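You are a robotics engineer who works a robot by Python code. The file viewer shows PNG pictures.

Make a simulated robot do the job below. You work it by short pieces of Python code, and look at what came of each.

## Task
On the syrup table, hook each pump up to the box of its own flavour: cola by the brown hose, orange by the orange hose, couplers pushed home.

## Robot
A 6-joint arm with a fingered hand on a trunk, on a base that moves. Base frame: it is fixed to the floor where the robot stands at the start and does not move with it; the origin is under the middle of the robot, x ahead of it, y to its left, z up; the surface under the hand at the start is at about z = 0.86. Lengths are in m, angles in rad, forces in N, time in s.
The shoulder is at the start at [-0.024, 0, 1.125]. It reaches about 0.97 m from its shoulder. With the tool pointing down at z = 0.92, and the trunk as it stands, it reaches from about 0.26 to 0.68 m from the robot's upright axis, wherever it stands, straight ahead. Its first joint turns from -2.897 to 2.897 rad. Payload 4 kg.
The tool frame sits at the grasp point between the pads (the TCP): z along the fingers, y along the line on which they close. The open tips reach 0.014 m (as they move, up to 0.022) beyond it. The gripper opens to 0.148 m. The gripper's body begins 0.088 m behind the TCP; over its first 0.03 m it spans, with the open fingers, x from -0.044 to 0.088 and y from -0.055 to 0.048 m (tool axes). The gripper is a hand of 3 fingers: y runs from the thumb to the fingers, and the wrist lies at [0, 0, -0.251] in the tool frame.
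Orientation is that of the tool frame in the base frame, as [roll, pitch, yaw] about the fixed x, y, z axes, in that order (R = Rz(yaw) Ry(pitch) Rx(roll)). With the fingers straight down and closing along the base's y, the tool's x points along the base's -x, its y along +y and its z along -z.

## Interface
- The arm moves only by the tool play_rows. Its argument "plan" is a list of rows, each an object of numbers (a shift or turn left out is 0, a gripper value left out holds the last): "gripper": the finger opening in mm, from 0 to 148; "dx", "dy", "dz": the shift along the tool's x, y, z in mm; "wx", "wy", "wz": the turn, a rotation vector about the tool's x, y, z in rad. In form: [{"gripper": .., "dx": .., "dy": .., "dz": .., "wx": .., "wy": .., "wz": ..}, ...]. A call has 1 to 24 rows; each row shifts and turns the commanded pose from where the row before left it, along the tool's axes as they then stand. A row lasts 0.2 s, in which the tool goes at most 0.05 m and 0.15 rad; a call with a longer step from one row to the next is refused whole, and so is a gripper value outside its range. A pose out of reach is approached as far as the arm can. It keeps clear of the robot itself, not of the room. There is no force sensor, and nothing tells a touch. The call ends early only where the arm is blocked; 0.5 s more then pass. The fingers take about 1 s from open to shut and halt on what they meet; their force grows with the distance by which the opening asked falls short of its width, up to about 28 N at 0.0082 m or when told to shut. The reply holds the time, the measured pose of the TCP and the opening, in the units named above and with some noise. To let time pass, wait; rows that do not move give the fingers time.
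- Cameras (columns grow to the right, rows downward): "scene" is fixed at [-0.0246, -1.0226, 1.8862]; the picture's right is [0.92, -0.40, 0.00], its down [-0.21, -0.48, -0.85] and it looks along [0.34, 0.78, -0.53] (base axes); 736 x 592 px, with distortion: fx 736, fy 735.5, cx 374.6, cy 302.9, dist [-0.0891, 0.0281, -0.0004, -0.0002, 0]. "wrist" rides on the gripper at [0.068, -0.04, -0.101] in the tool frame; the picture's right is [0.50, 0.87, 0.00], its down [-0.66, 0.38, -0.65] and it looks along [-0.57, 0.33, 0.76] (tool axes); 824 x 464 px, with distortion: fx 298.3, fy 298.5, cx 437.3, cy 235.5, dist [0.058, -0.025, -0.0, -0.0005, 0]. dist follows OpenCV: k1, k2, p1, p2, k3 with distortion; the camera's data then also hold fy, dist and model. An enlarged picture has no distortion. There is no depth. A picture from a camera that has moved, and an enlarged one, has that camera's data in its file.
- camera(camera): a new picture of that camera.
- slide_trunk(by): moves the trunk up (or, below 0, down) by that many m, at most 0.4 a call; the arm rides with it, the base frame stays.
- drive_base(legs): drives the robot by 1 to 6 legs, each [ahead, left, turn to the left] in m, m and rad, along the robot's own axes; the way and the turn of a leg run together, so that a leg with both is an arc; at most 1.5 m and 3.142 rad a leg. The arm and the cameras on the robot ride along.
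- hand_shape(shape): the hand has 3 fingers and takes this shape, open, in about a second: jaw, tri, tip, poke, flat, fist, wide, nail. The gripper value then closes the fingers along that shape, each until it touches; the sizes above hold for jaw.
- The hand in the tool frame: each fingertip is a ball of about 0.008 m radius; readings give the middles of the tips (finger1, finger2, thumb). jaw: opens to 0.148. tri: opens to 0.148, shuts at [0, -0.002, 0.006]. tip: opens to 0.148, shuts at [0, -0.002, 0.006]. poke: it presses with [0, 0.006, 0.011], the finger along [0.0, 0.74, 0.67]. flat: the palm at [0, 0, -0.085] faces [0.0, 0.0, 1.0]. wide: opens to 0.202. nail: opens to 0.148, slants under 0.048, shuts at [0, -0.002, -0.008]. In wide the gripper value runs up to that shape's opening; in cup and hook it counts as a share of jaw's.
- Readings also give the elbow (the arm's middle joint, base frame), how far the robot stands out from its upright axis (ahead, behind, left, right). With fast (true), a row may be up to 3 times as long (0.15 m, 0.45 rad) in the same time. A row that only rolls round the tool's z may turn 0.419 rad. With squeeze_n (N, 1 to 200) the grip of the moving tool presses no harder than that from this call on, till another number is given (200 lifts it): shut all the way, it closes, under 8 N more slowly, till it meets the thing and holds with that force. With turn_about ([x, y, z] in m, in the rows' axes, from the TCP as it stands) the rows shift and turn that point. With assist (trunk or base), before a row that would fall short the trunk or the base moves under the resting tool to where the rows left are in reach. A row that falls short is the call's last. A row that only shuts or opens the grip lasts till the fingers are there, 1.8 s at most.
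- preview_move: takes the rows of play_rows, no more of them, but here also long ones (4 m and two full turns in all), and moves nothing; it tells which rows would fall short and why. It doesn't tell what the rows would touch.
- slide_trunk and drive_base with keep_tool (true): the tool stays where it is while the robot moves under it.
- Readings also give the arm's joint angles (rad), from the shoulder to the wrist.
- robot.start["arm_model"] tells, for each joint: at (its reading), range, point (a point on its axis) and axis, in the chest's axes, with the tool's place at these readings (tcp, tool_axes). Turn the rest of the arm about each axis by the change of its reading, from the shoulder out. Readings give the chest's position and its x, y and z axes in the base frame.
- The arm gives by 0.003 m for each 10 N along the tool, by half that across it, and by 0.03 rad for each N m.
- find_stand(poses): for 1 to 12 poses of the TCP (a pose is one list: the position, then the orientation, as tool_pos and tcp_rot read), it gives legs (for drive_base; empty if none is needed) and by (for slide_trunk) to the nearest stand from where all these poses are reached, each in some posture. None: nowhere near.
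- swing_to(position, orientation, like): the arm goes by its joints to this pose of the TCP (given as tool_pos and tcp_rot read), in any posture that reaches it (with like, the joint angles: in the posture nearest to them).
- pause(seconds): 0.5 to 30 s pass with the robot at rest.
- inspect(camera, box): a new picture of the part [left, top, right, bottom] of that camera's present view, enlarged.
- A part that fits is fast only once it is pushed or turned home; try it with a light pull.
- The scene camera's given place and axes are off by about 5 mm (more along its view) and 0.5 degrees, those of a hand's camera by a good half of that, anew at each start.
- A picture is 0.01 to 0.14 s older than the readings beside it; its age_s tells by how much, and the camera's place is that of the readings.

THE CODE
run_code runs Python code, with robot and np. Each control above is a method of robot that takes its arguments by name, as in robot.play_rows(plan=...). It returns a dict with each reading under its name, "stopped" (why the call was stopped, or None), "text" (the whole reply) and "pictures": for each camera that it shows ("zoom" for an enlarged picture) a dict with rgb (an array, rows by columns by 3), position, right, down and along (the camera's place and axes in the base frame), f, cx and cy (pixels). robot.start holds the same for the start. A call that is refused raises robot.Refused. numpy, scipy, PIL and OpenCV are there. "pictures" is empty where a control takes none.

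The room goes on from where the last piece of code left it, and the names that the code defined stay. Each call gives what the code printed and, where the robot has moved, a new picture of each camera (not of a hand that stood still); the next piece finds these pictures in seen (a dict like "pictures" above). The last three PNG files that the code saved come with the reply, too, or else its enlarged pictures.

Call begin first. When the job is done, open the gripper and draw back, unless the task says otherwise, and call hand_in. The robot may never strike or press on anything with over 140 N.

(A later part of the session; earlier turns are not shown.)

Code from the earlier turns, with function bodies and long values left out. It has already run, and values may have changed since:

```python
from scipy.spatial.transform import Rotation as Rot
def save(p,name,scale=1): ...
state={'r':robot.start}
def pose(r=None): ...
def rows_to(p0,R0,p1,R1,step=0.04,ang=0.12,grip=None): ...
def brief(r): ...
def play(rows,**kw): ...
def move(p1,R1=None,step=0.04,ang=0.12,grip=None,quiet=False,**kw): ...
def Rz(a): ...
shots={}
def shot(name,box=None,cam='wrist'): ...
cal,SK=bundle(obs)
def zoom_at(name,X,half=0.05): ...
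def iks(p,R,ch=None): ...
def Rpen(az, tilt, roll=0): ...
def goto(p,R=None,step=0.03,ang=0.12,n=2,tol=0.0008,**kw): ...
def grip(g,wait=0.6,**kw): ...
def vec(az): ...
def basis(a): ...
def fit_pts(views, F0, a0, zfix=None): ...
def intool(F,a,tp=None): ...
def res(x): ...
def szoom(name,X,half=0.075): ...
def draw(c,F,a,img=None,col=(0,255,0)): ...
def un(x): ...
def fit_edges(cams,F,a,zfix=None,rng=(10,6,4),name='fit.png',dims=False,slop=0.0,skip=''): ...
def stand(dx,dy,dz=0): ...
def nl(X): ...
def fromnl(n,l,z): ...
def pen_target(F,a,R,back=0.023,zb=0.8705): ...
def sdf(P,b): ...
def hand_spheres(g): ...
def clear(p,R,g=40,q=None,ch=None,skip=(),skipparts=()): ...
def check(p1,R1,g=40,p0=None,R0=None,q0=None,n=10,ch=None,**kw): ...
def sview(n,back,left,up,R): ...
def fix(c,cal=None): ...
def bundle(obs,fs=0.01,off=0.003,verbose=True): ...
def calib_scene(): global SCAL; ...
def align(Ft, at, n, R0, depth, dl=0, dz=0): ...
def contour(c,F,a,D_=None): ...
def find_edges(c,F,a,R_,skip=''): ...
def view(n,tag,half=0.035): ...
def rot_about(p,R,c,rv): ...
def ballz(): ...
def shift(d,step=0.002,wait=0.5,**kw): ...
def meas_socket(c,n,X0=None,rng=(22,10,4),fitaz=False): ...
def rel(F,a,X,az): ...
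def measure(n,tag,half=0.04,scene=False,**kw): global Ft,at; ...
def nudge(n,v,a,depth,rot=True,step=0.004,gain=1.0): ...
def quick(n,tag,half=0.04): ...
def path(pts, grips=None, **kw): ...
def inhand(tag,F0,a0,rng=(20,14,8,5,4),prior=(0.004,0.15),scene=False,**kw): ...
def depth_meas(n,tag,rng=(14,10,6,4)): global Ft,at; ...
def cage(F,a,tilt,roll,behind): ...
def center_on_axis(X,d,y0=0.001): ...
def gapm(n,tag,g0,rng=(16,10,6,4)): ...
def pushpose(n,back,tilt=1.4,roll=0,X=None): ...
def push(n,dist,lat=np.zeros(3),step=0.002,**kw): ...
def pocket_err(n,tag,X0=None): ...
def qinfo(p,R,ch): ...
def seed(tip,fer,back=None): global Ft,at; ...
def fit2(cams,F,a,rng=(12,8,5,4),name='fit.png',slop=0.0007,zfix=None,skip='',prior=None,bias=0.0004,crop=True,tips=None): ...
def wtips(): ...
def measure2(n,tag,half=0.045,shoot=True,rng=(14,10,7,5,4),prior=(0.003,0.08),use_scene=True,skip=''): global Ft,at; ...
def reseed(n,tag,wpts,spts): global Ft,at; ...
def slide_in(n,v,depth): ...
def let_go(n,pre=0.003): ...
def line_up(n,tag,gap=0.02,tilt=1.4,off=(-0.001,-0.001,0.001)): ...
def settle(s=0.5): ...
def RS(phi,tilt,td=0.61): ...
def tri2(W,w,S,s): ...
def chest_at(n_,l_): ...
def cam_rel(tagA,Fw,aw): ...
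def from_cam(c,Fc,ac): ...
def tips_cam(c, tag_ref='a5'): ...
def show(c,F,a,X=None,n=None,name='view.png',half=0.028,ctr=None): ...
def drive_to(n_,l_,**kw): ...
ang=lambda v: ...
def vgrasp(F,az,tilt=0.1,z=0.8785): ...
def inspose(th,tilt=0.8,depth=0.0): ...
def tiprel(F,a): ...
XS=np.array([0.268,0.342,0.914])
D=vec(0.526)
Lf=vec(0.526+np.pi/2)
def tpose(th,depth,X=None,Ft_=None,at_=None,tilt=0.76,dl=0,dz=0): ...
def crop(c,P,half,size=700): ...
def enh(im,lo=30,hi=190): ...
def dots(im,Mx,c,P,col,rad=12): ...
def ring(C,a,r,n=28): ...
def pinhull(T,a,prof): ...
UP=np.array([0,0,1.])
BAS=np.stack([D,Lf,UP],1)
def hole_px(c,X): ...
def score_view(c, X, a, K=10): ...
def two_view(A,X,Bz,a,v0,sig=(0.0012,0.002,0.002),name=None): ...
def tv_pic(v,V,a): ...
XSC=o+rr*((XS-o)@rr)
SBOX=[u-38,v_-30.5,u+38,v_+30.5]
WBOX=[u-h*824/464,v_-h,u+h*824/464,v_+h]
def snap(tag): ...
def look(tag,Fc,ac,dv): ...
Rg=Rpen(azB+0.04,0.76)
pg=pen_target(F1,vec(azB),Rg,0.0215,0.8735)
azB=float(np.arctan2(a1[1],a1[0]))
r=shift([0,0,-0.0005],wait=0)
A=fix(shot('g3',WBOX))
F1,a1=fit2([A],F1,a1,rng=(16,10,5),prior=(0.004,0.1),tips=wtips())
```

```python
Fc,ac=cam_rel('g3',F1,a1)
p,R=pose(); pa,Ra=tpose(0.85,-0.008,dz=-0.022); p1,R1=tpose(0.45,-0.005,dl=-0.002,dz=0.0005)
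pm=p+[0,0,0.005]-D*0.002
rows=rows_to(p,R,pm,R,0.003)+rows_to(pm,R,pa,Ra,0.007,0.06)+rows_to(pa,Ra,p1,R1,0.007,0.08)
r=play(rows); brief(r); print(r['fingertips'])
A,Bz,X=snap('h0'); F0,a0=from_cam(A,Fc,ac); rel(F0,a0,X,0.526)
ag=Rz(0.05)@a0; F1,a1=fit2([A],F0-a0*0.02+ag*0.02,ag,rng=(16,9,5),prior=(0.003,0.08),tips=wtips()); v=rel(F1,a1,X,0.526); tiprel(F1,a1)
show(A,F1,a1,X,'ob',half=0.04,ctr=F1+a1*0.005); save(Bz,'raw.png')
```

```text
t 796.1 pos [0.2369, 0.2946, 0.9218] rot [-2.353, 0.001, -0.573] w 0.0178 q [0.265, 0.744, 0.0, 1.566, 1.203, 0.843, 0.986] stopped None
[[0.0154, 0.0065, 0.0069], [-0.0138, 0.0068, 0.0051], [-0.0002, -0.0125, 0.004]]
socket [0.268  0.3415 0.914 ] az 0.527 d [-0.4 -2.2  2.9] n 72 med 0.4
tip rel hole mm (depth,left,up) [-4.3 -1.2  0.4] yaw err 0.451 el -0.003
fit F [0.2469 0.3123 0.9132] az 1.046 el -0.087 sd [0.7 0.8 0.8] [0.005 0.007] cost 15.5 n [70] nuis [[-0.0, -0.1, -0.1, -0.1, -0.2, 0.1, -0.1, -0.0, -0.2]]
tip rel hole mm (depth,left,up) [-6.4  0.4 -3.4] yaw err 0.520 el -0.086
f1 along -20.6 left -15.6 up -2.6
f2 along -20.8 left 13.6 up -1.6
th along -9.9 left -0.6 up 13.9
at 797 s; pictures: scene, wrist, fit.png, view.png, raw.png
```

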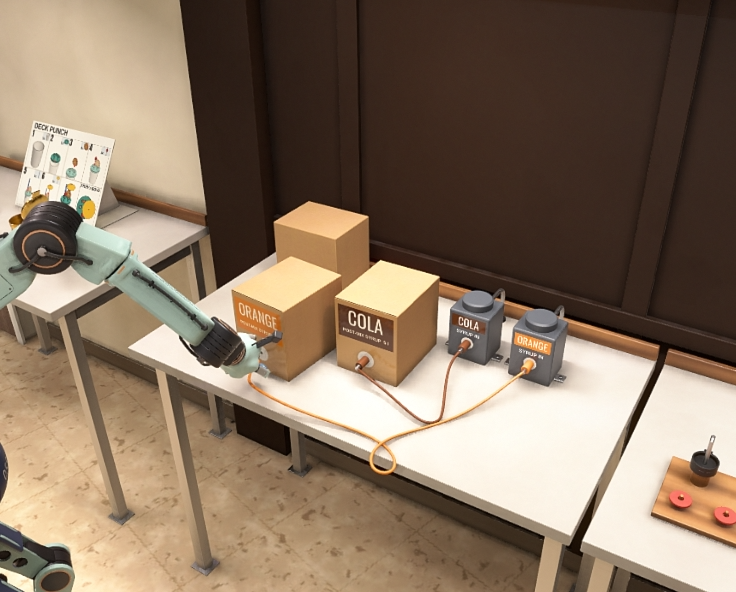

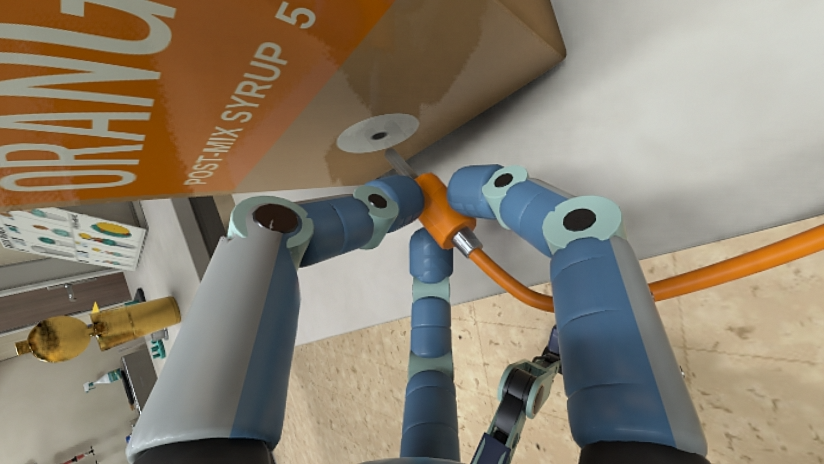

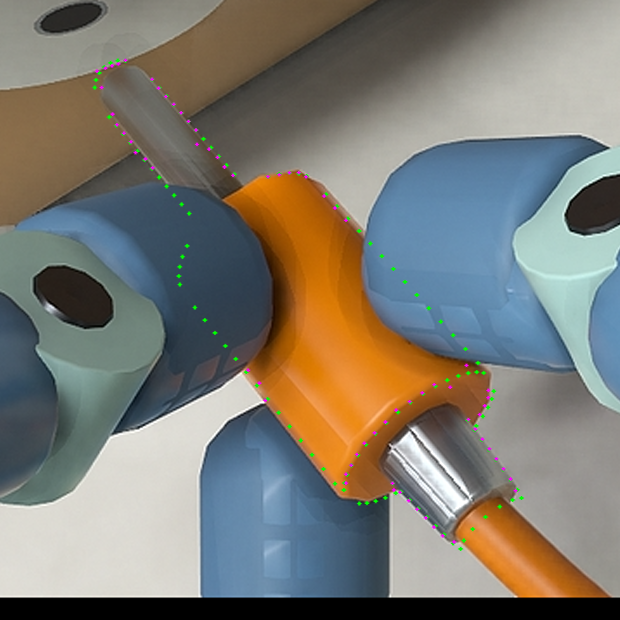

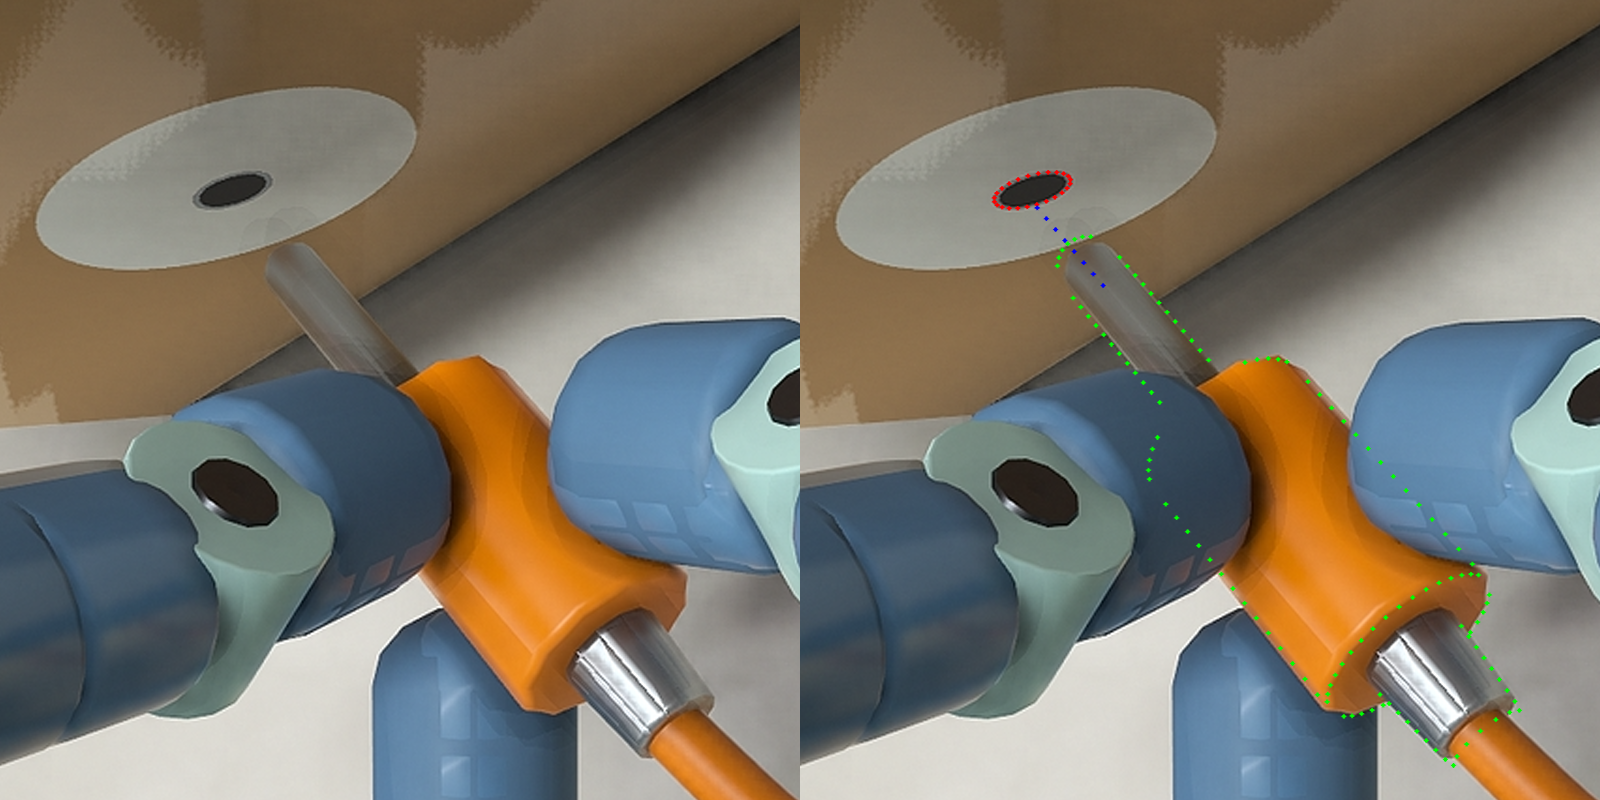

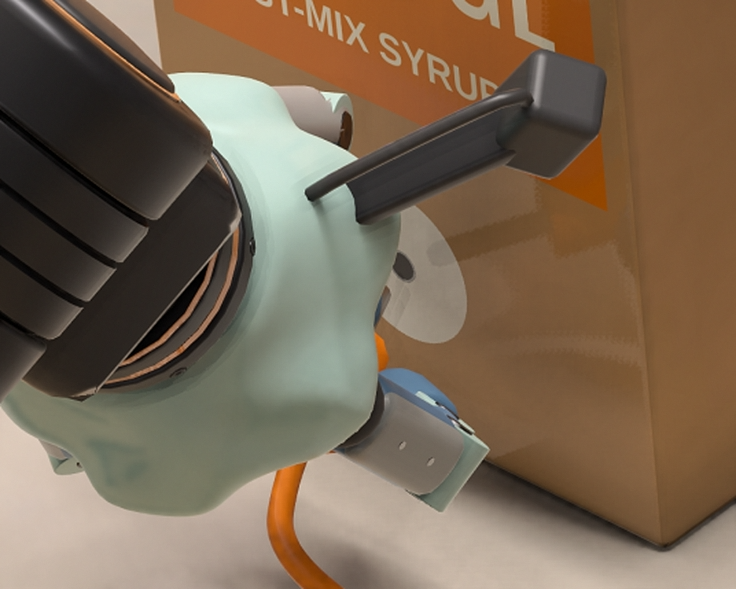

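```python
F1=F1-a1*0.0007; Fc,ac=cam_rel('h0',F1,a1)
p,R=pose(); T=F1+a1*0.029
pp,RR=rot_about(p,R,T,[0,0,-0.28]); pp=pp+(X+BAS@np.array([-0.0023,-0.0015,-0.0003])-T)
r=play(rows_to(p,R,pp,RR,0.003,0.09)); print(r['time'],r['fingertips'])
dv=np.array([-0.0003,0.0012,0.0015]); log=[]; entered=False
for it in range(3):
    v,v0,V,a0,X=look('h%d'%(it+1),Fc,ac,dv); log.append((v,V,a0)); dv=v-v0
    good=min(V[0][4],V[1][4])>0.15 and max(V[0][4],V[1][4])<0.93
    p,R=pose()
    if good and np.hypot(v[1],v[2])<1.9 and np.hypot(v[1],v[2])<0.0019 or (good and it==2 and np.hypot(v[1],v[2])<0.003):
        lat=BAS@np.array([0,-0.0004-v[1],-0.0003-v[2]]); T=X+BAS@v; pts=[]
        for dp,dth in ((max(v[0],-0.0015),0),(0,0),(0.0015,-0.015),(0.003,-0.04)):
            pp,RR=rot_about(p,R,T,[0,0,dth]); pts.append((pp+lat+D*(dp-v[0]),RR))
        r=path(pts); entered=True; break
    if it==2: break
    d=np.clip(np.array([-0.0018,-0.0003,0.0008])-v,-0.003,0.003); r=play(rows_to(p,R,p+BAS@d,R,0.005)); print('moved',np.round(d*1000,1),r['time'])
print('entered',entered,r['time'],r['fingertips'])
A,Bz,X=snap('h5'); F0,a0=from_cam(A,Fc,ac); print('rigid+drift',np.round((BAS.T@(F0+a0*0.029-X)+dv)*1000,1))
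save(np.vstack([tv_pic(*q) for q in log]),'tip.png')
save(np.hstack([enh(crop(A,X-D*0.015,0.035,800)[0],10,220),enh(crop(Bz,XSC-D*0.015,0.035,800)[0],10,220)]),'view.png')
```

```text
800.5 [[0.015, 0.0074, 0.0056], [-0.014, 0.0087, 0.0051], [-0.0008, -0.0131, 0.0035]]
socket [0.2688 0.3409 0.9141] az 0.524 d [ 0.4 -2.7  3. ] n 61 med 0.35
rigid [-1.  -0.6 -1.3]
tip (depth,left,up) mm [-1.7  3.3  2.5] sd [0.7 0.8 1. ] cover [0.09, 0.07] miss [np.float32(0.09), np.float32(0.09)]
moved [-0.1 -3.  -1.7] 801.5
socket [0.2682 0.3409 0.9151] az 0.526 d [-0.2 -2.8  4. ] n 68 med 0.34
rigid [-2.4 -4.2 -2.4]
tip (depth,left,up) mm [-3.9 -1.6  2.9] sd [0.5 0.6 0.7] cover [0.23, 0.4] miss [np.float32(0.17), np.float32(0.1)]
moved [ 2.1  1.3 -2.1] 802.6
socket [0.2683 0.3422 0.9146] az 0.525 d [-0.1 -1.5  3.5] n 58 med 0.35
rigid [-0.4 -2.8 -4.7]
tip (depth,left,up) mm [-2.  -0.9  1.6] sd [0.5 0.6 0.7] cover [0.57, 0.7] miss [np.float32(0.2), np.float32(0.18)]
entered True 804.5 [[0.0136, 0.0045, 0.0051], [-0.0151, 0.0073, 0.0048], [-0.0001, -0.01, 0.0029]]
socket [0.2686 0.3401 0.9144] az 0.523 d [ 0.2 -3.5  3.3] n 56 med 0.19
rigid+drift [ 3.  -1.3 -0.5]
at 805 s; pictures: scene, wrist, tip.png, view.png
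```

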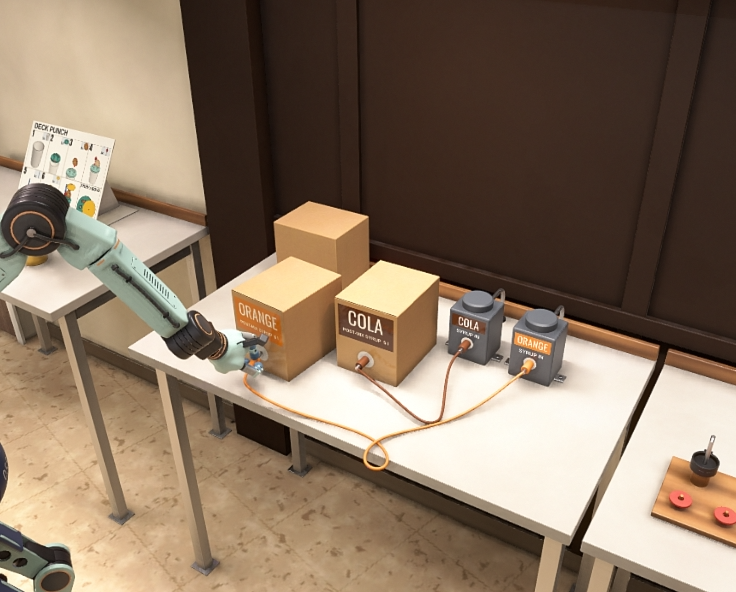

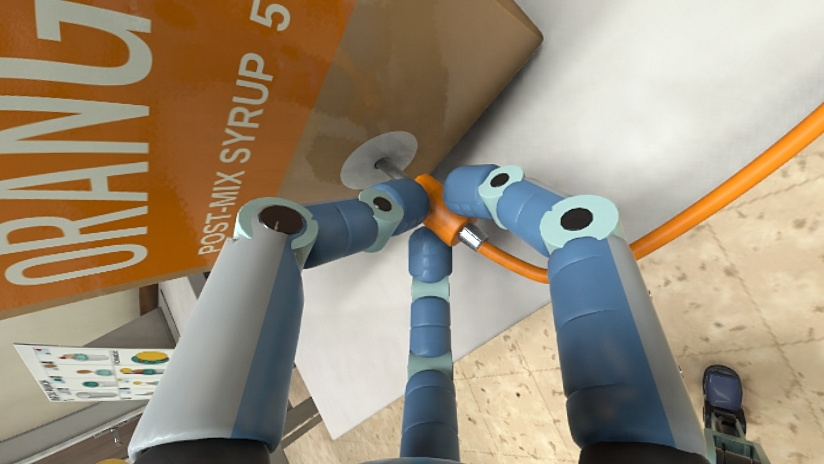

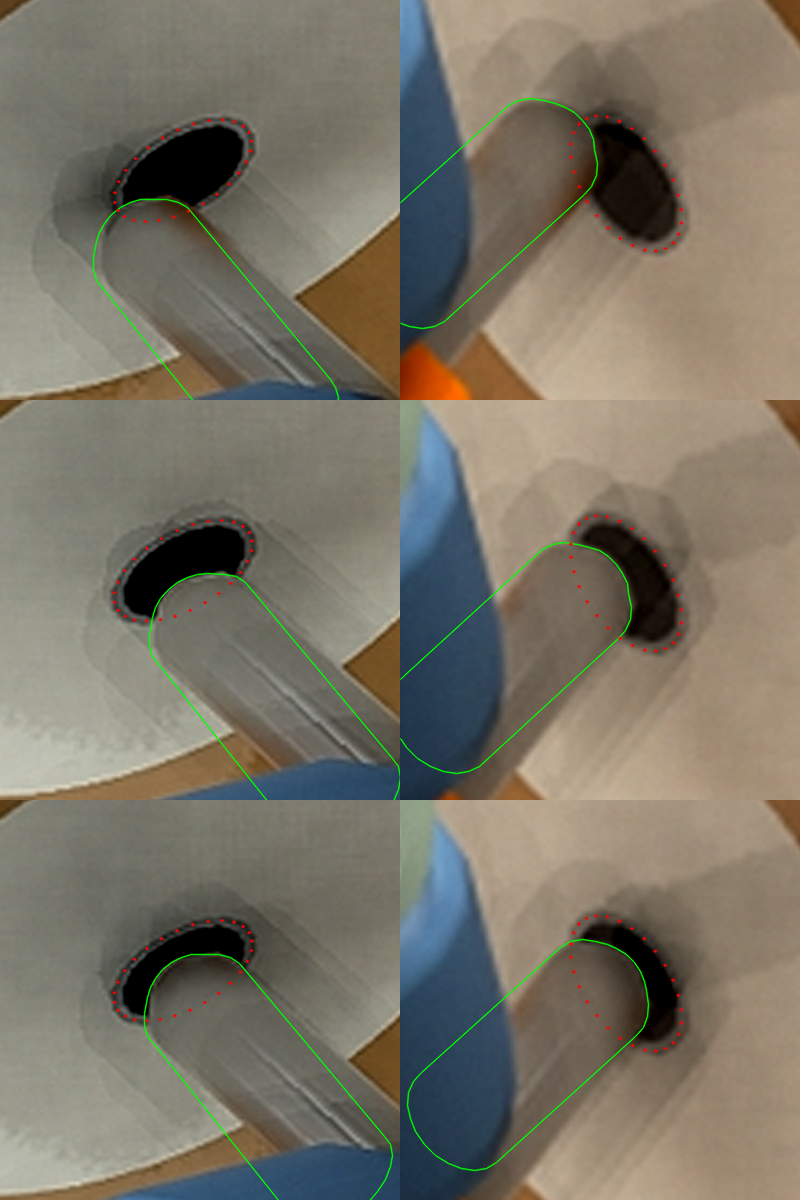

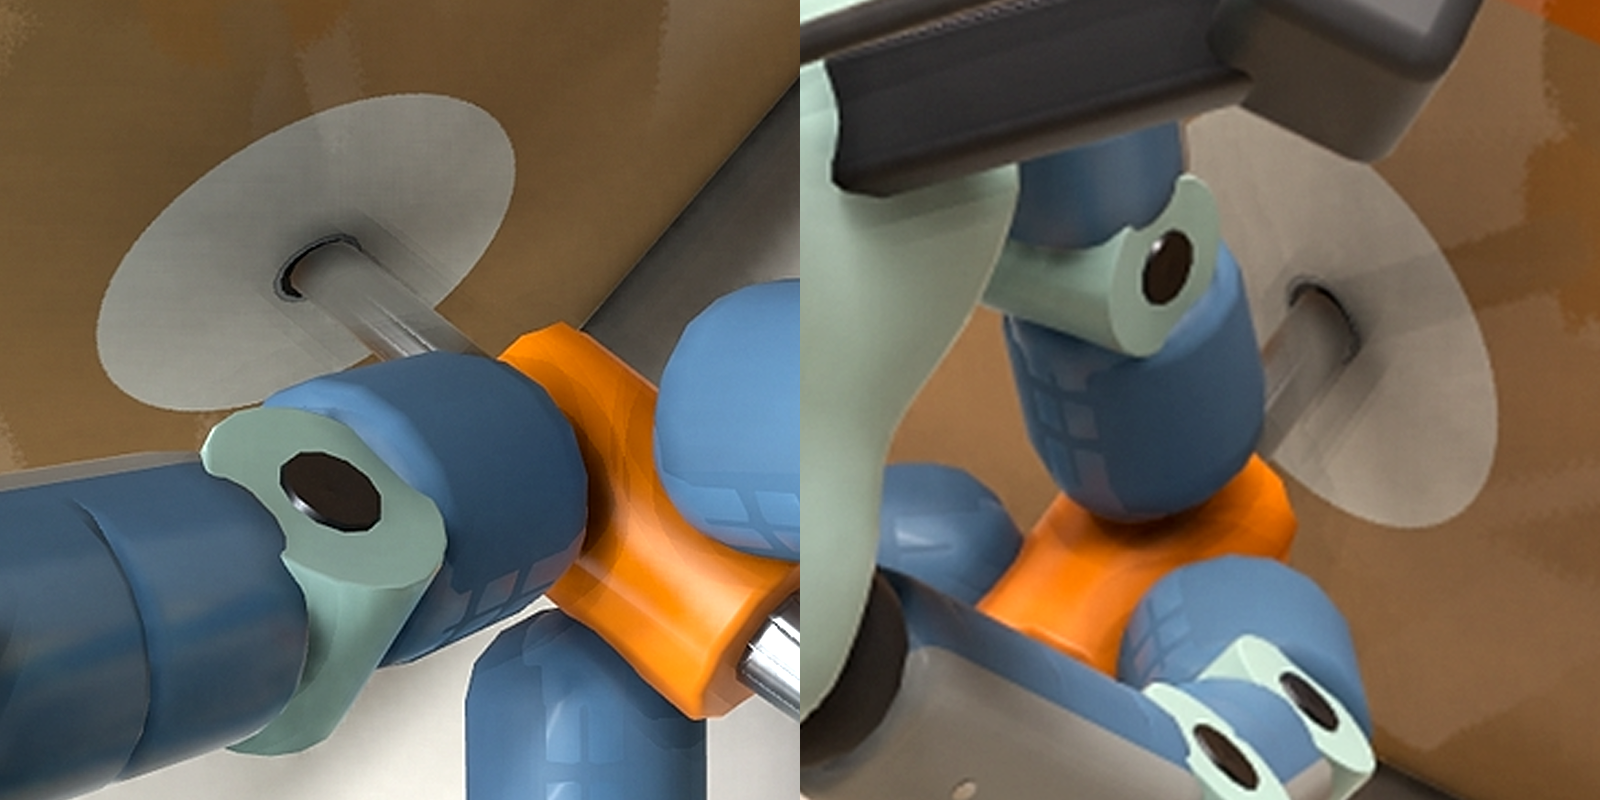

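```python
ag=vec(0.526+0.36)*np.cos(0.12)+UP*np.sin(0.12); Tg=X+D*0.002
F1,a1=fit2([A],Tg-ag*0.029,ag,rng=(20,12,7,4),prior=(0.002,0.1),tips=wtips(),skip='t'); v=rel(F1-a1*0.001,a1,X,0.526); tiprel(F1,a1); intool(F1,a1)
print('hand theta',Rot.from_matrix(pose()[1]).as_euler('xyz')[2]+np.pi/2-0.526)
Bc=dict(Bz); Bc['position']=Bz['position']-(XSC-X); show(Bc,F1,a1,X,'ob',name='view2.png',half=0.04,ctr=F1)
```

```text
fit F [0.2523 0.3234 0.9101] az 0.806 el 0.115 sd [0.7 0.7 0.8] [0.007 0.012] cost 18.2 n [60] nuis [[0.1, 0.6, -0.1, -0.0, 0.2, 0.2, 0.0, 0.1, 0.1]]
tip rel hole mm (depth,left,up) [ 5.8  1.8 -0.9] yaw err 0.280 el 0.115
f1 along -23.0 left -12.5 up 4.5
f2 along -21.8 left 16.3 up 2.7
th along -11.4 left -0.0 up 15.1
in tool: face [-1.7 -9.4 21.8] axis [-0.126 -0.776  0.619] tip [ -5.5 -32.9  40.5]
hand theta 0.1527963267948962
at 805 s; pictures: fit.png, view2.png
```

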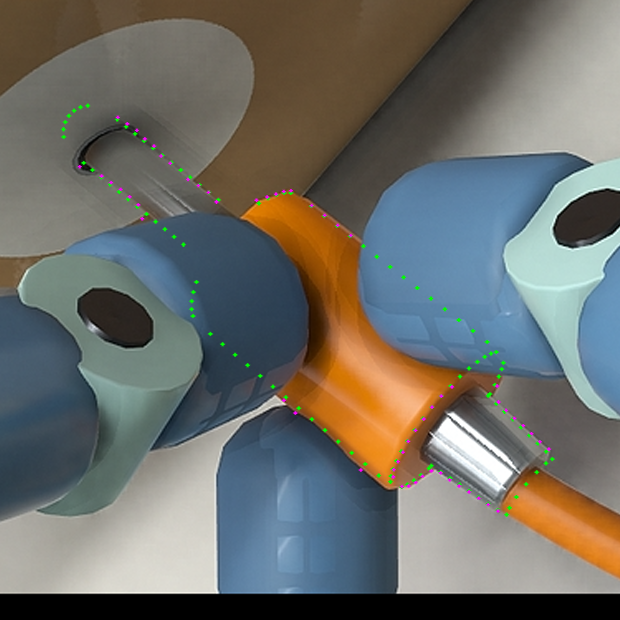

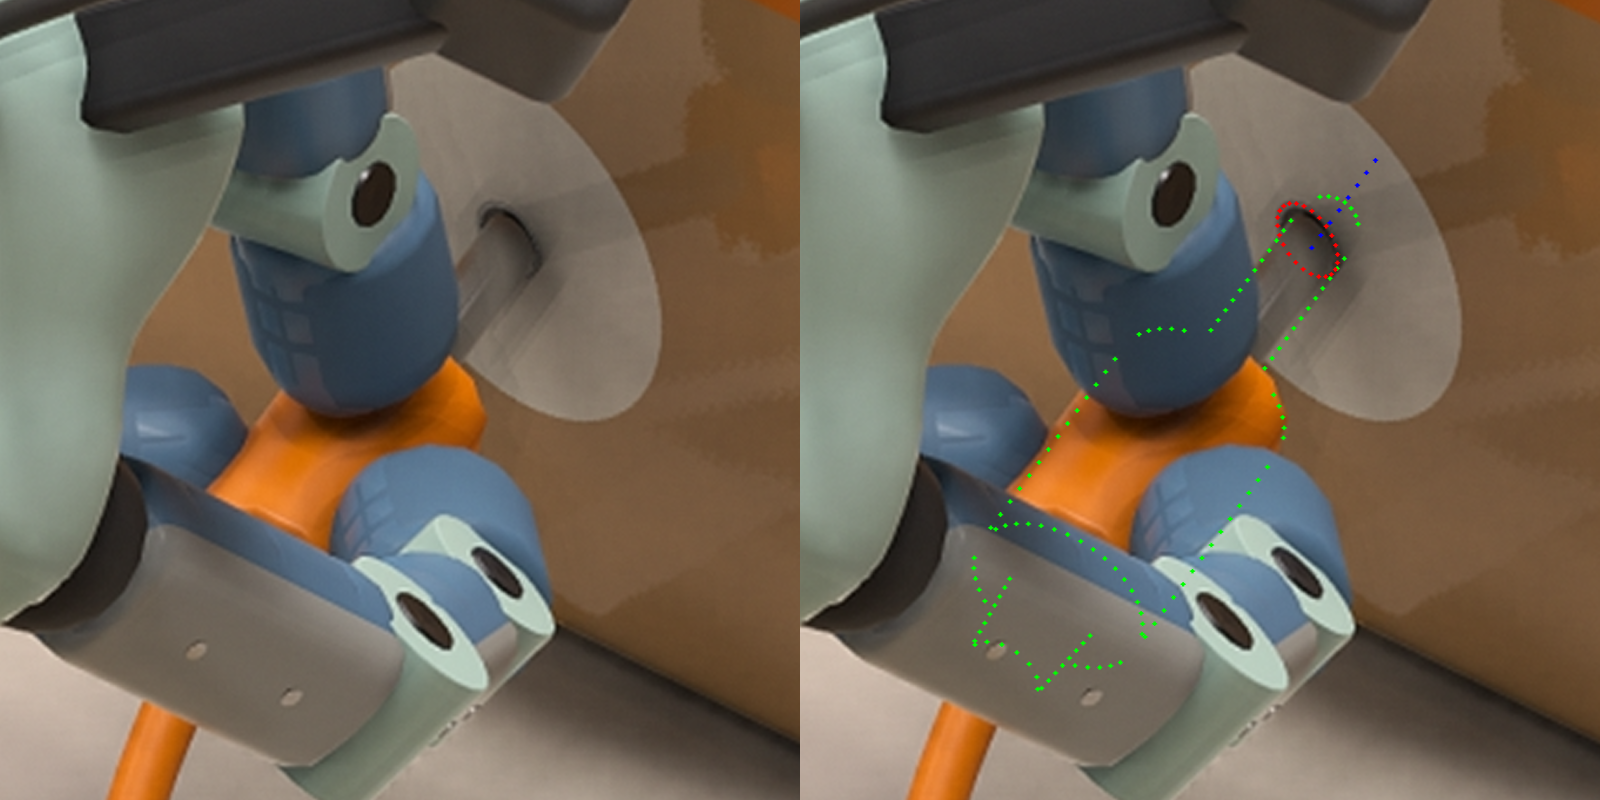

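```python
F1=F1+BAS@np.array([-0.0007,-0.0007,0.0011]); Fc,ac=cam_rel('h5',F1,a1)
p,R=pose(); rv=np.cross(a1,vec(0.526-0.03)); rv=rv/np.linalg.norm(rv)*np.arcsin(np.linalg.norm(rv))
pts=[]
for t,adv in ((0.25,0.0007),(0.5,0.0015),(0.75,0.003),(0.95,0.0048),(1,0.0068),(1,0.0085)):
    pp,RR=rot_about(p,R,X+D*0.001,rv*t); pts.append((pp+D*adv,RR))
r=path(pts); brief(r); print(r['fingertips'])
A,Bz,X=snap('h6'); F0,a0=from_cam(A,Fc,ac); rel(F0-a0*0.001,a0,X,0.526)
show(A,F0,a0,X,'ob',half=0.04,ctr=F0); save(Bz,'raw.png')
```

```text
t 806.3 pos [0.2337, 0.3244, 0.924] rot [-2.47, 0.005, -1.198] w 0.0169 q [0.051, 0.574, 0.0, 1.841, 1.702, 0.262, 1.115] stopped None
[[0.0147, 0.0059, 0.0048], [-0.013, 0.0073, 0.0056], [-0.0001, -0.0091, 0.0027]]
socket [0.269  0.3406 0.9148] az 0.53 d [ 0.6 -3.   3.8] n 31 med 0.14
tip rel hole mm (depth,left,up) [11.8  0.4  0.1] yaw err -0.024 el -0.003
at 806 s; pictures: scene, wrist, view.png, raw.png
```

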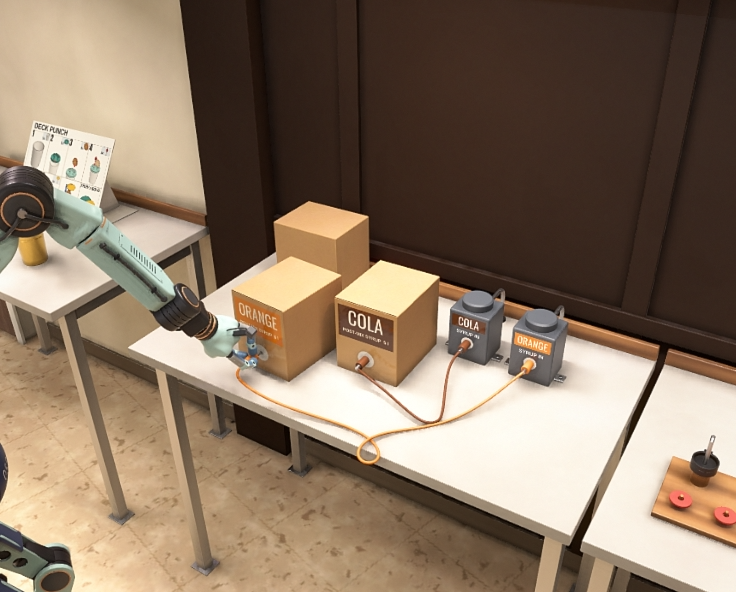

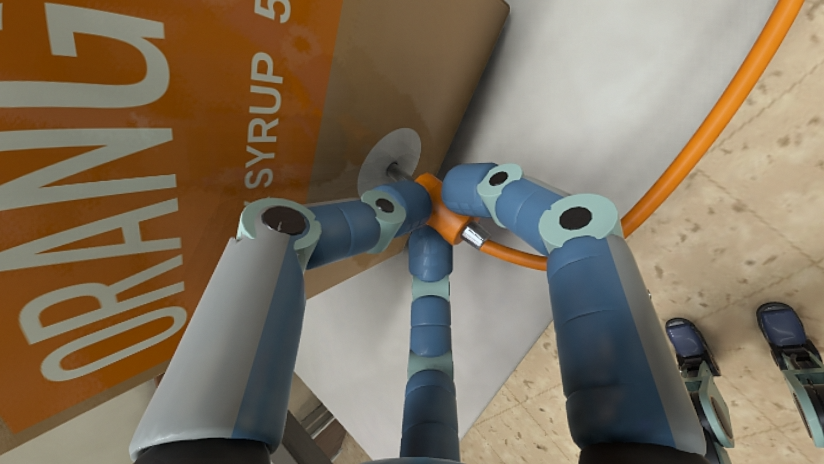

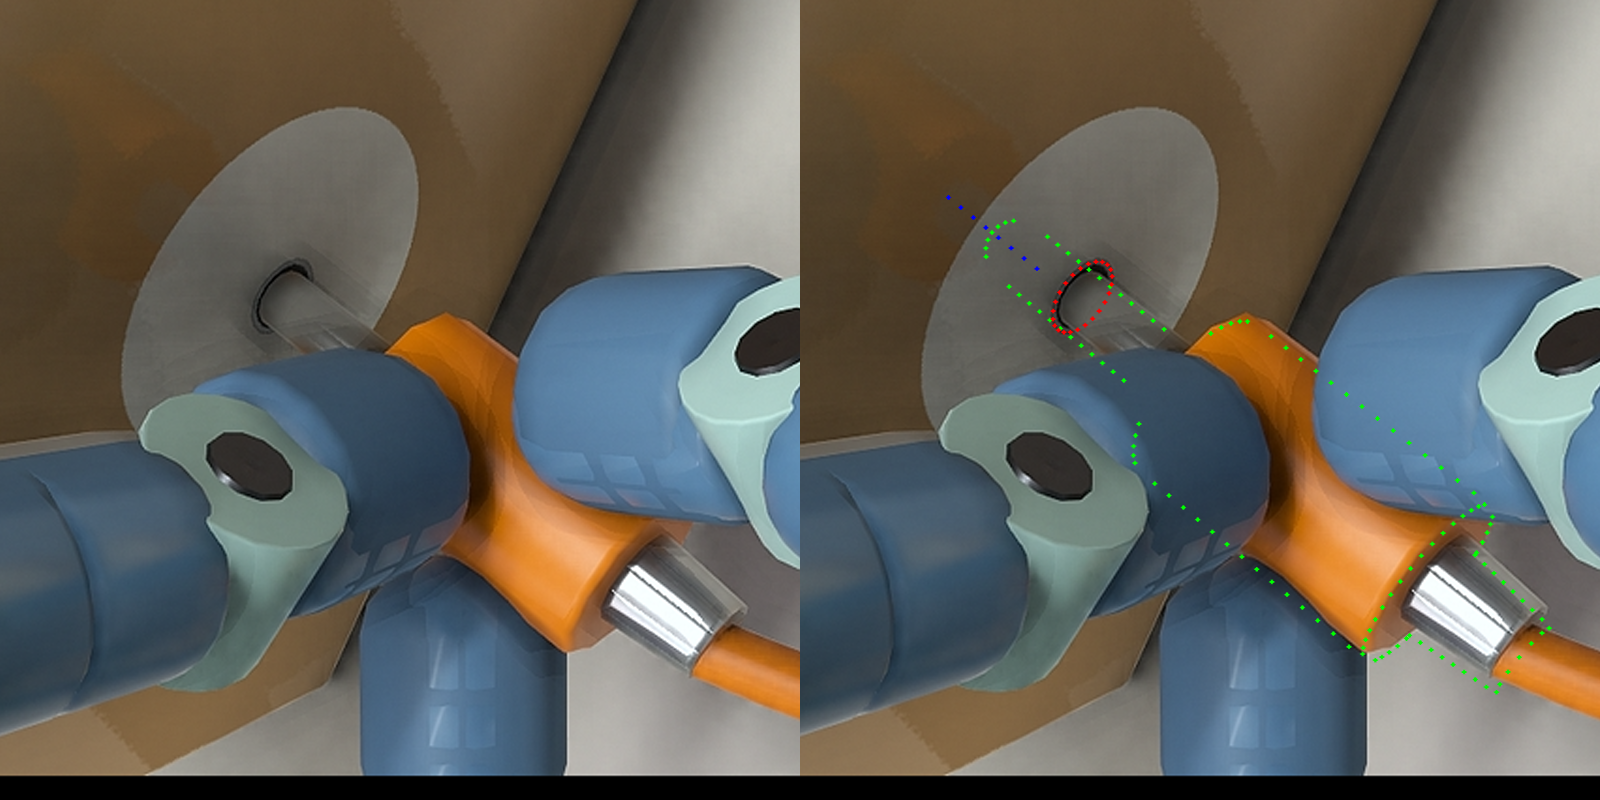

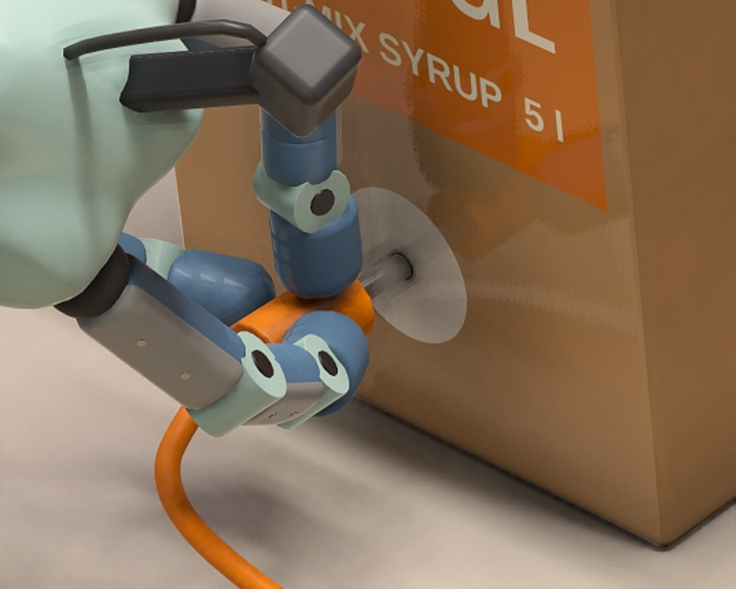

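```python
let_go('ob',pre=0.0035); brief(state['r'])
A=zoom_at('h7',XS-D*0.025,0.05); Bz=fix(shot('h7s',SBOX,cam='scene')); X,az=meas_socket(A,'ob',X0=XS); save(A,'raw.png'); save(Bz,'view.png')
```

```text
t 810.7 pos [0.203, 0.3068, 0.9595] rot [-2.47, 0.005, -1.195] w 0.024 q [0.096, 0.447, 0.0, 1.953, 1.611, 0.291, 1.175] stopped None
socket [0.2684 0.3404 0.9137] az 0.526 d [-0.1 -3.3  2.7] n 68 med 0.28
at 811 s; pictures: scene, wrist, raw.png, view.png
```

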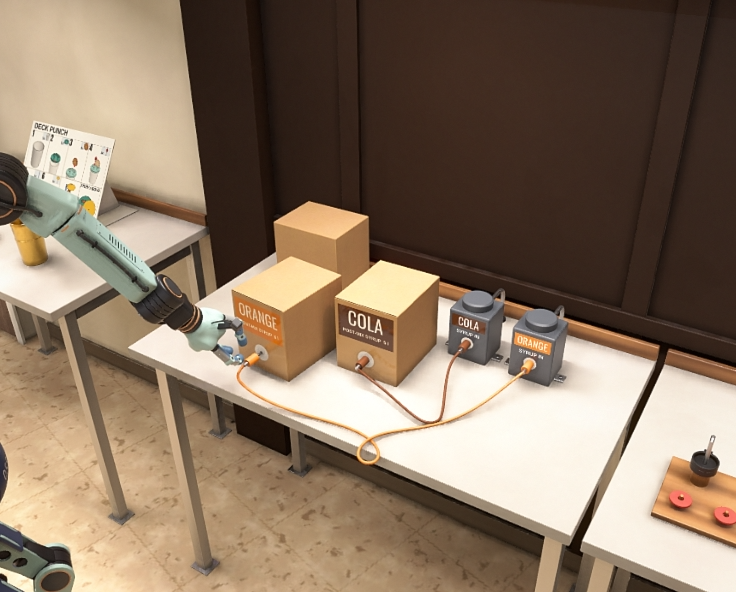

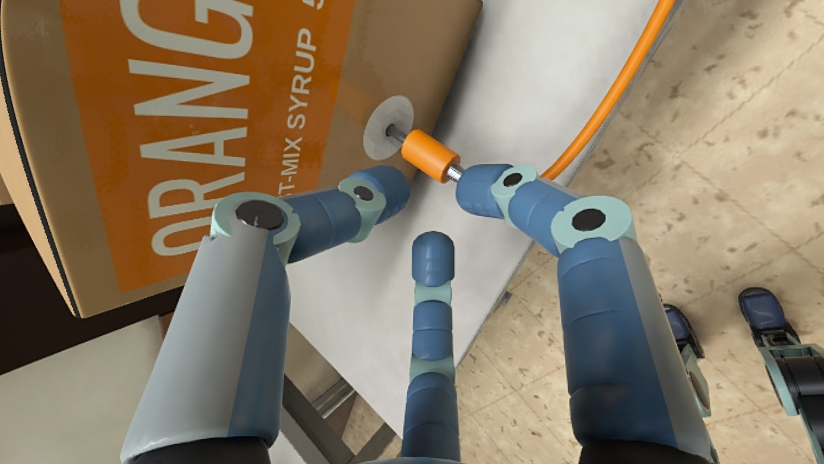

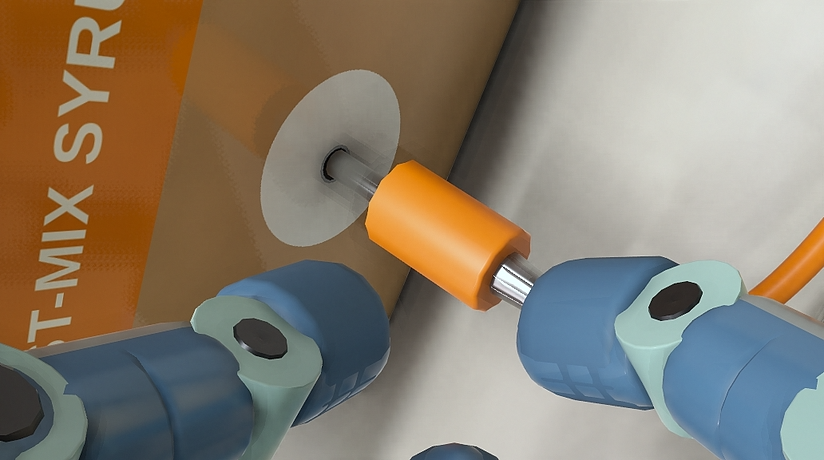

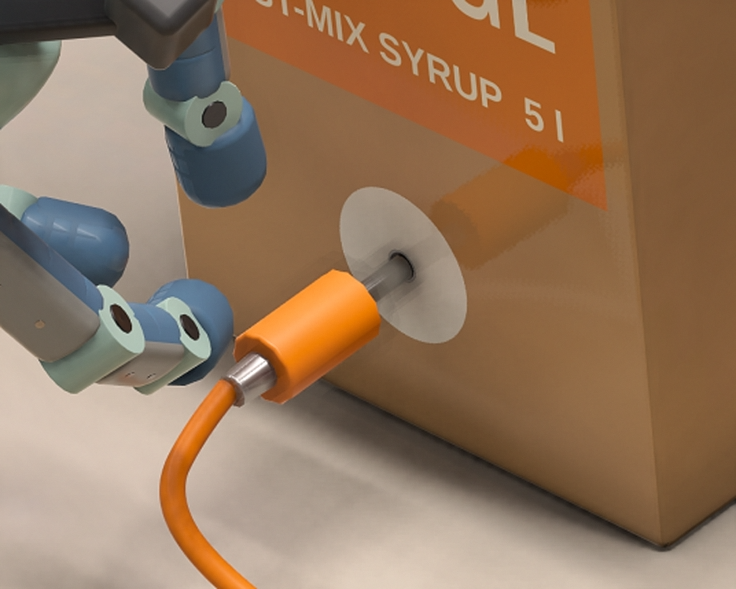

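```python
Xh=X-D*0.00033; Bc=dict(Bz); Bc['position']=Bz['position']-(XSC-Xh)
ag=vec(0.526+0.08)*np.cos(0.06)+UP*np.sin(0.06)
F1,a1=fit2([A,Bc],Xh-ag*0.016,ag,rng=(18,10,6,4),prior=(0.003,0.1),skip='t',slop=0.0004); v=rel(F1-a1*0.001,a1,Xh,0.526)
print('face',np.round(BAS.T@(F1-Xh)*1000,1),'ferrule end',np.round(BAS.T@(F1-a1*0.0415-Xh)*1000,1))
for tl,ro in ((1.4,0),(1.4,-0.3),(1.4,-0.5),(1.4,0.3),(1.3,-0.5)):
    print(tl,ro,[clear(*pushpose('ob',b,tl,ro,X=XS),g=0) for b in (0.068,0.04)],qinfo(*pushpose('ob',0.05,tl,ro,X=XS),None))
```

```text
fit F [0.2537 0.3313 0.913 ] az 0.527 el 0.061 sd [0.4 0.8 0.8] [0.005 0.007] cost 20.9 n [85, 89] nuis [[0.1, -0.1, -0.1, 0.2, 0.3, -0.1, -0.0, -0.0, -0.1], [-0.1, 0.1, 0.1, 0.1, 0.3, -0.1, 0.0, -0.0, -0.1]]
tip rel hole mm (depth,left,up) [12.4 -0.5  1.1] yaw err 0.001 el 0.061
face [-16.9  -0.5  -0.7] ferrule end [-58.3  -0.6  -3.2]
1.4 0 [(0.033, 'table', 'knuckle'), (0.032, 'table', 'knuckle')] [([0.24, 0.87, 0.0, 2.01, 2.37, 1.32, 0.12], 0.49)]
1.4 -0.3 [(0.024, 'table', 'knuckle'), (0.023, 'table', 'knuckle')] [([0.22, 0.87, 0.0, 2.04, 2.45, 1.34, -0.21], 0.41)]
1.4 -0.5 [(0.019, 'table', 'knuckle'), (0.018, 'table', 'knuckle')] [([0.2, 0.88, 0.0, 2.05, 2.5, 1.37, -0.43], 0.36)]
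1.4 0.3 [(0.026, 'table', 'knuckle'), (0.023, 'table', 'knuckle')] [([0.26, 0.88, 0.0, 1.98, 2.3, 1.33, 0.44], 0.57)]
1.3 -0.5 [(0.024, 'table', 'knuckle'), (0.022, 'table', 'knuckle')] [([0.17, 0.81, 0.0, 2.09, 2.57, 1.25, -0.44], 0.29)]
at 811 s; pictures: fit.png
```

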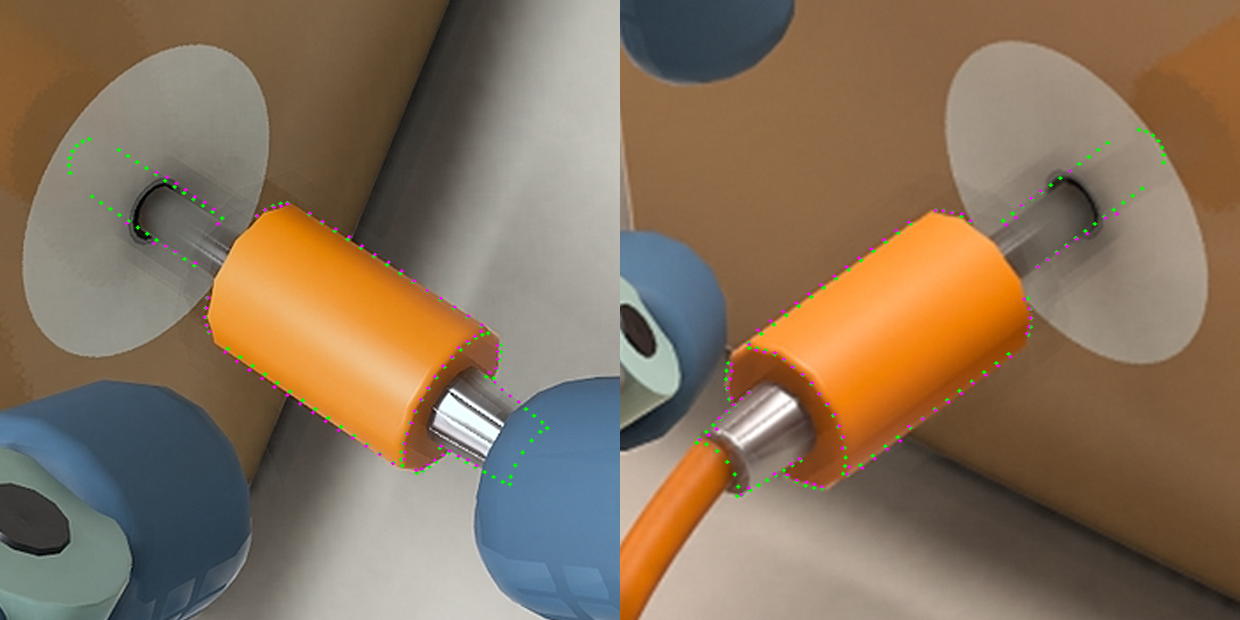

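```python
SK['ob'][:3]=[0.2682,0.3410,0.9141]; SK['ob'][3]=0.526
p1,R1=pushpose('ob',0.0169+0.0415+0.010,tilt=1.4,roll=-0.25,X=SK['ob'][:3]-Lf*0.0007-UP*0.001)
c=check(p1+[0,0,0.03],R1,0); c2=check(p1,R1,0,p1+[0,0,0.03],R1,c['q']); c3=check(p1+D*0.035,R1,0,p1,R1,c2['q']); print(c,c2,c3)
assert min(c['margin'],c2['margin'],c3['margin'])>0.08 and min(c['clear'][0],c2['clear'][0],c3['clear'][0])>0.008
grip(0,0.3,squeeze_n=20)
r=move(p1+[0,0,0.03],R1,ang=0.06,step=0.01)
goto(p1,R1,step=0.005,n=1)
zoom_at('k0',SK['ob'][:3]-D*0.025,0.05); save(shots['k0'],'raw.png')
e=pocket_err('ob','k0'); Bz=fix(shot('k0s',SBOX,cam='scene')); save(Bz,'view.png')
```

```text
{'clear': (0.054, 'table', 'knuckle'), 'margin': 0.42, 'jump': 0.38, 'err': 0.0, 'q': array([ 0.26,  0.78,  0.  ,  2.11,  2.4 ,  1.34, -0.14])} {'clear': (0.025, 'table', 'knuckle'), 'margin': 0.45, 'jump': 0.01, 'err': 0.0, 'q': array([ 0.25,  0.87,  0.  ,  2.07,  2.41,  1.37, -0.18])} {'clear': (0.023, 'table', 'knuckle'), 'margin': 0.41, 'jump': 0.01, 'err': 0.0, 'q': array([ 0.2 ,  0.88,  0.  ,  1.99,  2.45,  1.31, -0.14])}
grip 0 w 0.0 [[5.8, 3.0, 6.4], [-6.2, 3.3, 5.5], [0.3, -6.2, 6.3]]
t 816.0 pos [0.2012, 0.2998, 0.9455] rot [-1.743, -0.253, -1.05] w 0.0 q [0.253, 0.782, 0.0, 2.103, 2.407, 1.332, -0.145] stopped None
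t 819.6 pos [0.1999, 0.3002, 0.9172] rot [-1.744, -0.254, -1.042] w 0.0 q [0.253, 0.862, 0.0, 2.07, 2.407, 1.365, -0.178] stopped None
socket [0.2655 0.3401 0.9138] az 0.522 d [-2.7 -0.9 -0.3] n 56 med 0.23
pocket to hole [66.   2.  -1.5]
at 820 s; pictures: scene, wrist, raw.png, view.png
```

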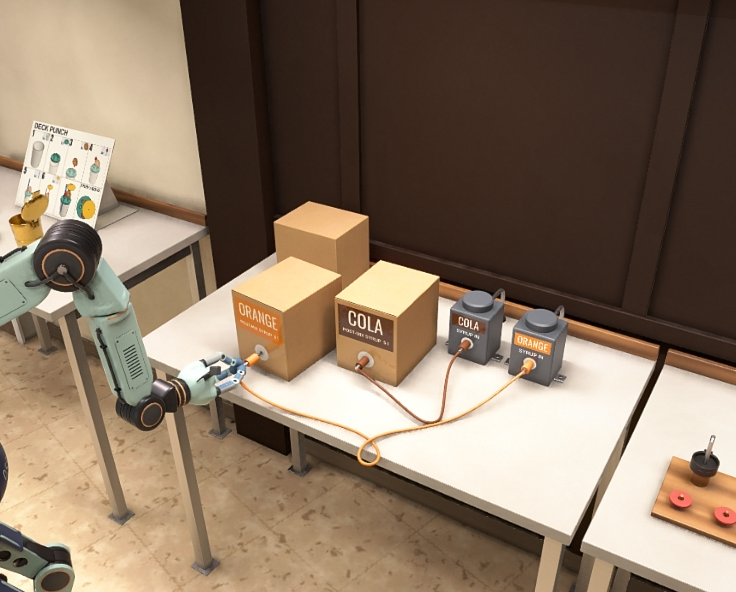

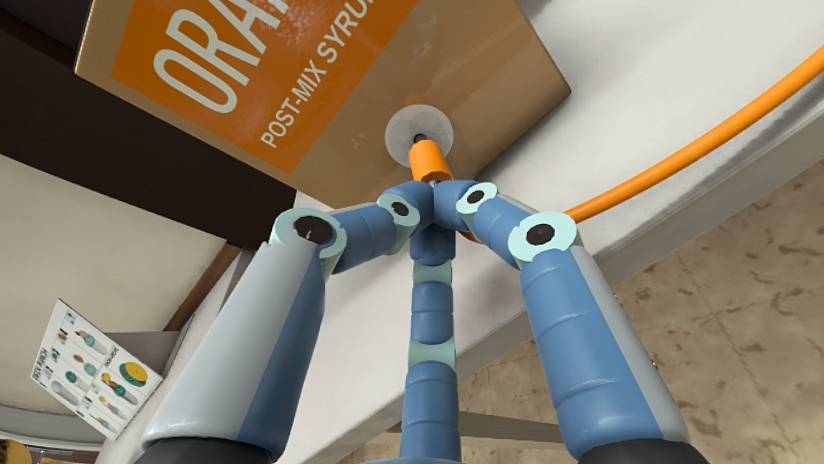

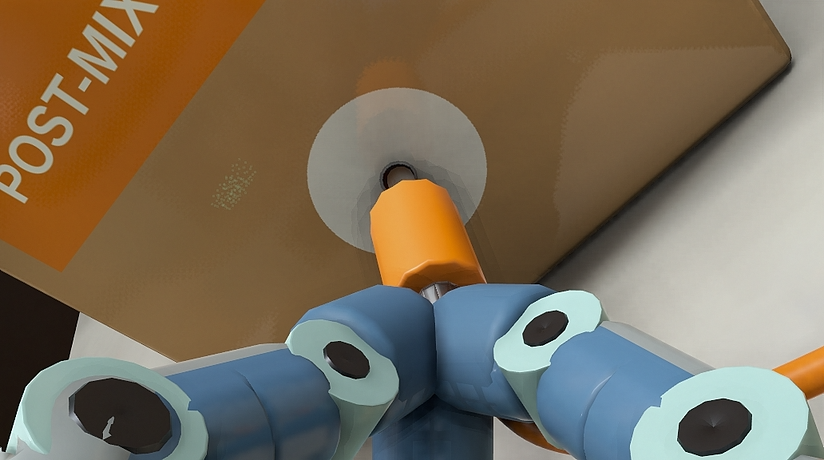

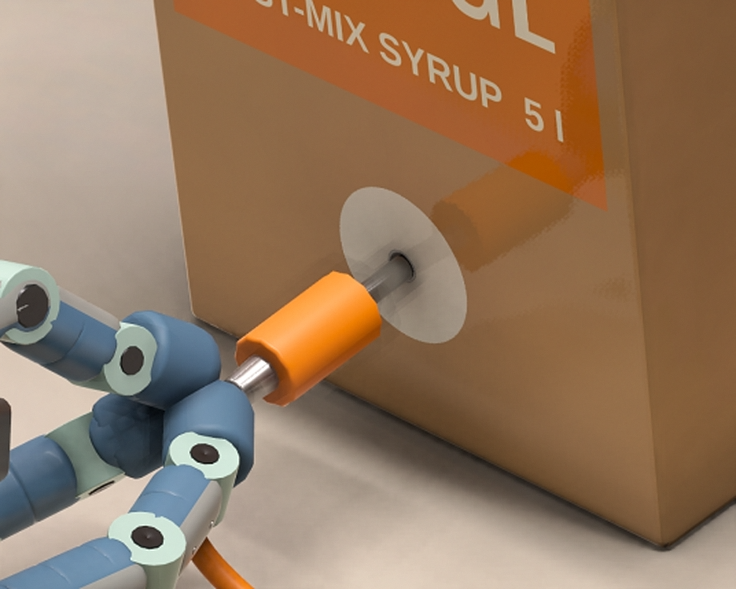

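```python
lat=Lf*0.0015-UP*0.0025
r=push('ob',0.018,lat=lat)
g=gapm('ob','k1',0.012); e=pocket_err('ob','k1'); Bz=fix(shot('k1s',SBOX,cam='scene')); save(Bz,'view.png')
```

```text
t 822.1 pos [0.2091, 0.3086, 0.9118] rot [-1.75, -0.254, -1.041] w 0.0 q [0.229, 0.873, 0.0, 2.04, 2.431, 1.339, -0.169] stopped None
[[0.0058, 0.003, 0.0064], [-0.0052, 0.0033, 0.0067], [0.0003, -0.0062, 0.0063]] advance 12.2 of 18.0
socket [0.2655 0.3406 0.9131] az 0.522 d [-2.7 -0.4 -1. ] n 55 med 0.3
fit F [0.253  0.3315 0.9138] az 0.55 el 0.028 sd [1.8 2.  1.3] [0.01  0.013] cost 7.4 n [42] nuis [[-0.1, -0.1, 0.0, 0.0, 0.2, -0.0, -0.0, 0.0, 0.0]]
gap free 15.3  on-axis 13.3
in tool: face [  2.9 -10.1  48.4] axis [-0.013 -0.21   0.978] tip [  2.5 -16.5  78.1]
socket [0.2655 0.3406 0.9131] az 0.522 d [-2.7 -0.4 -1. ] n 55 med 0.3
pocket to hole [54.   0.1  3.2]
at 822 s; pictures: scene, wrist, fit.png, raw.png, view.png
```

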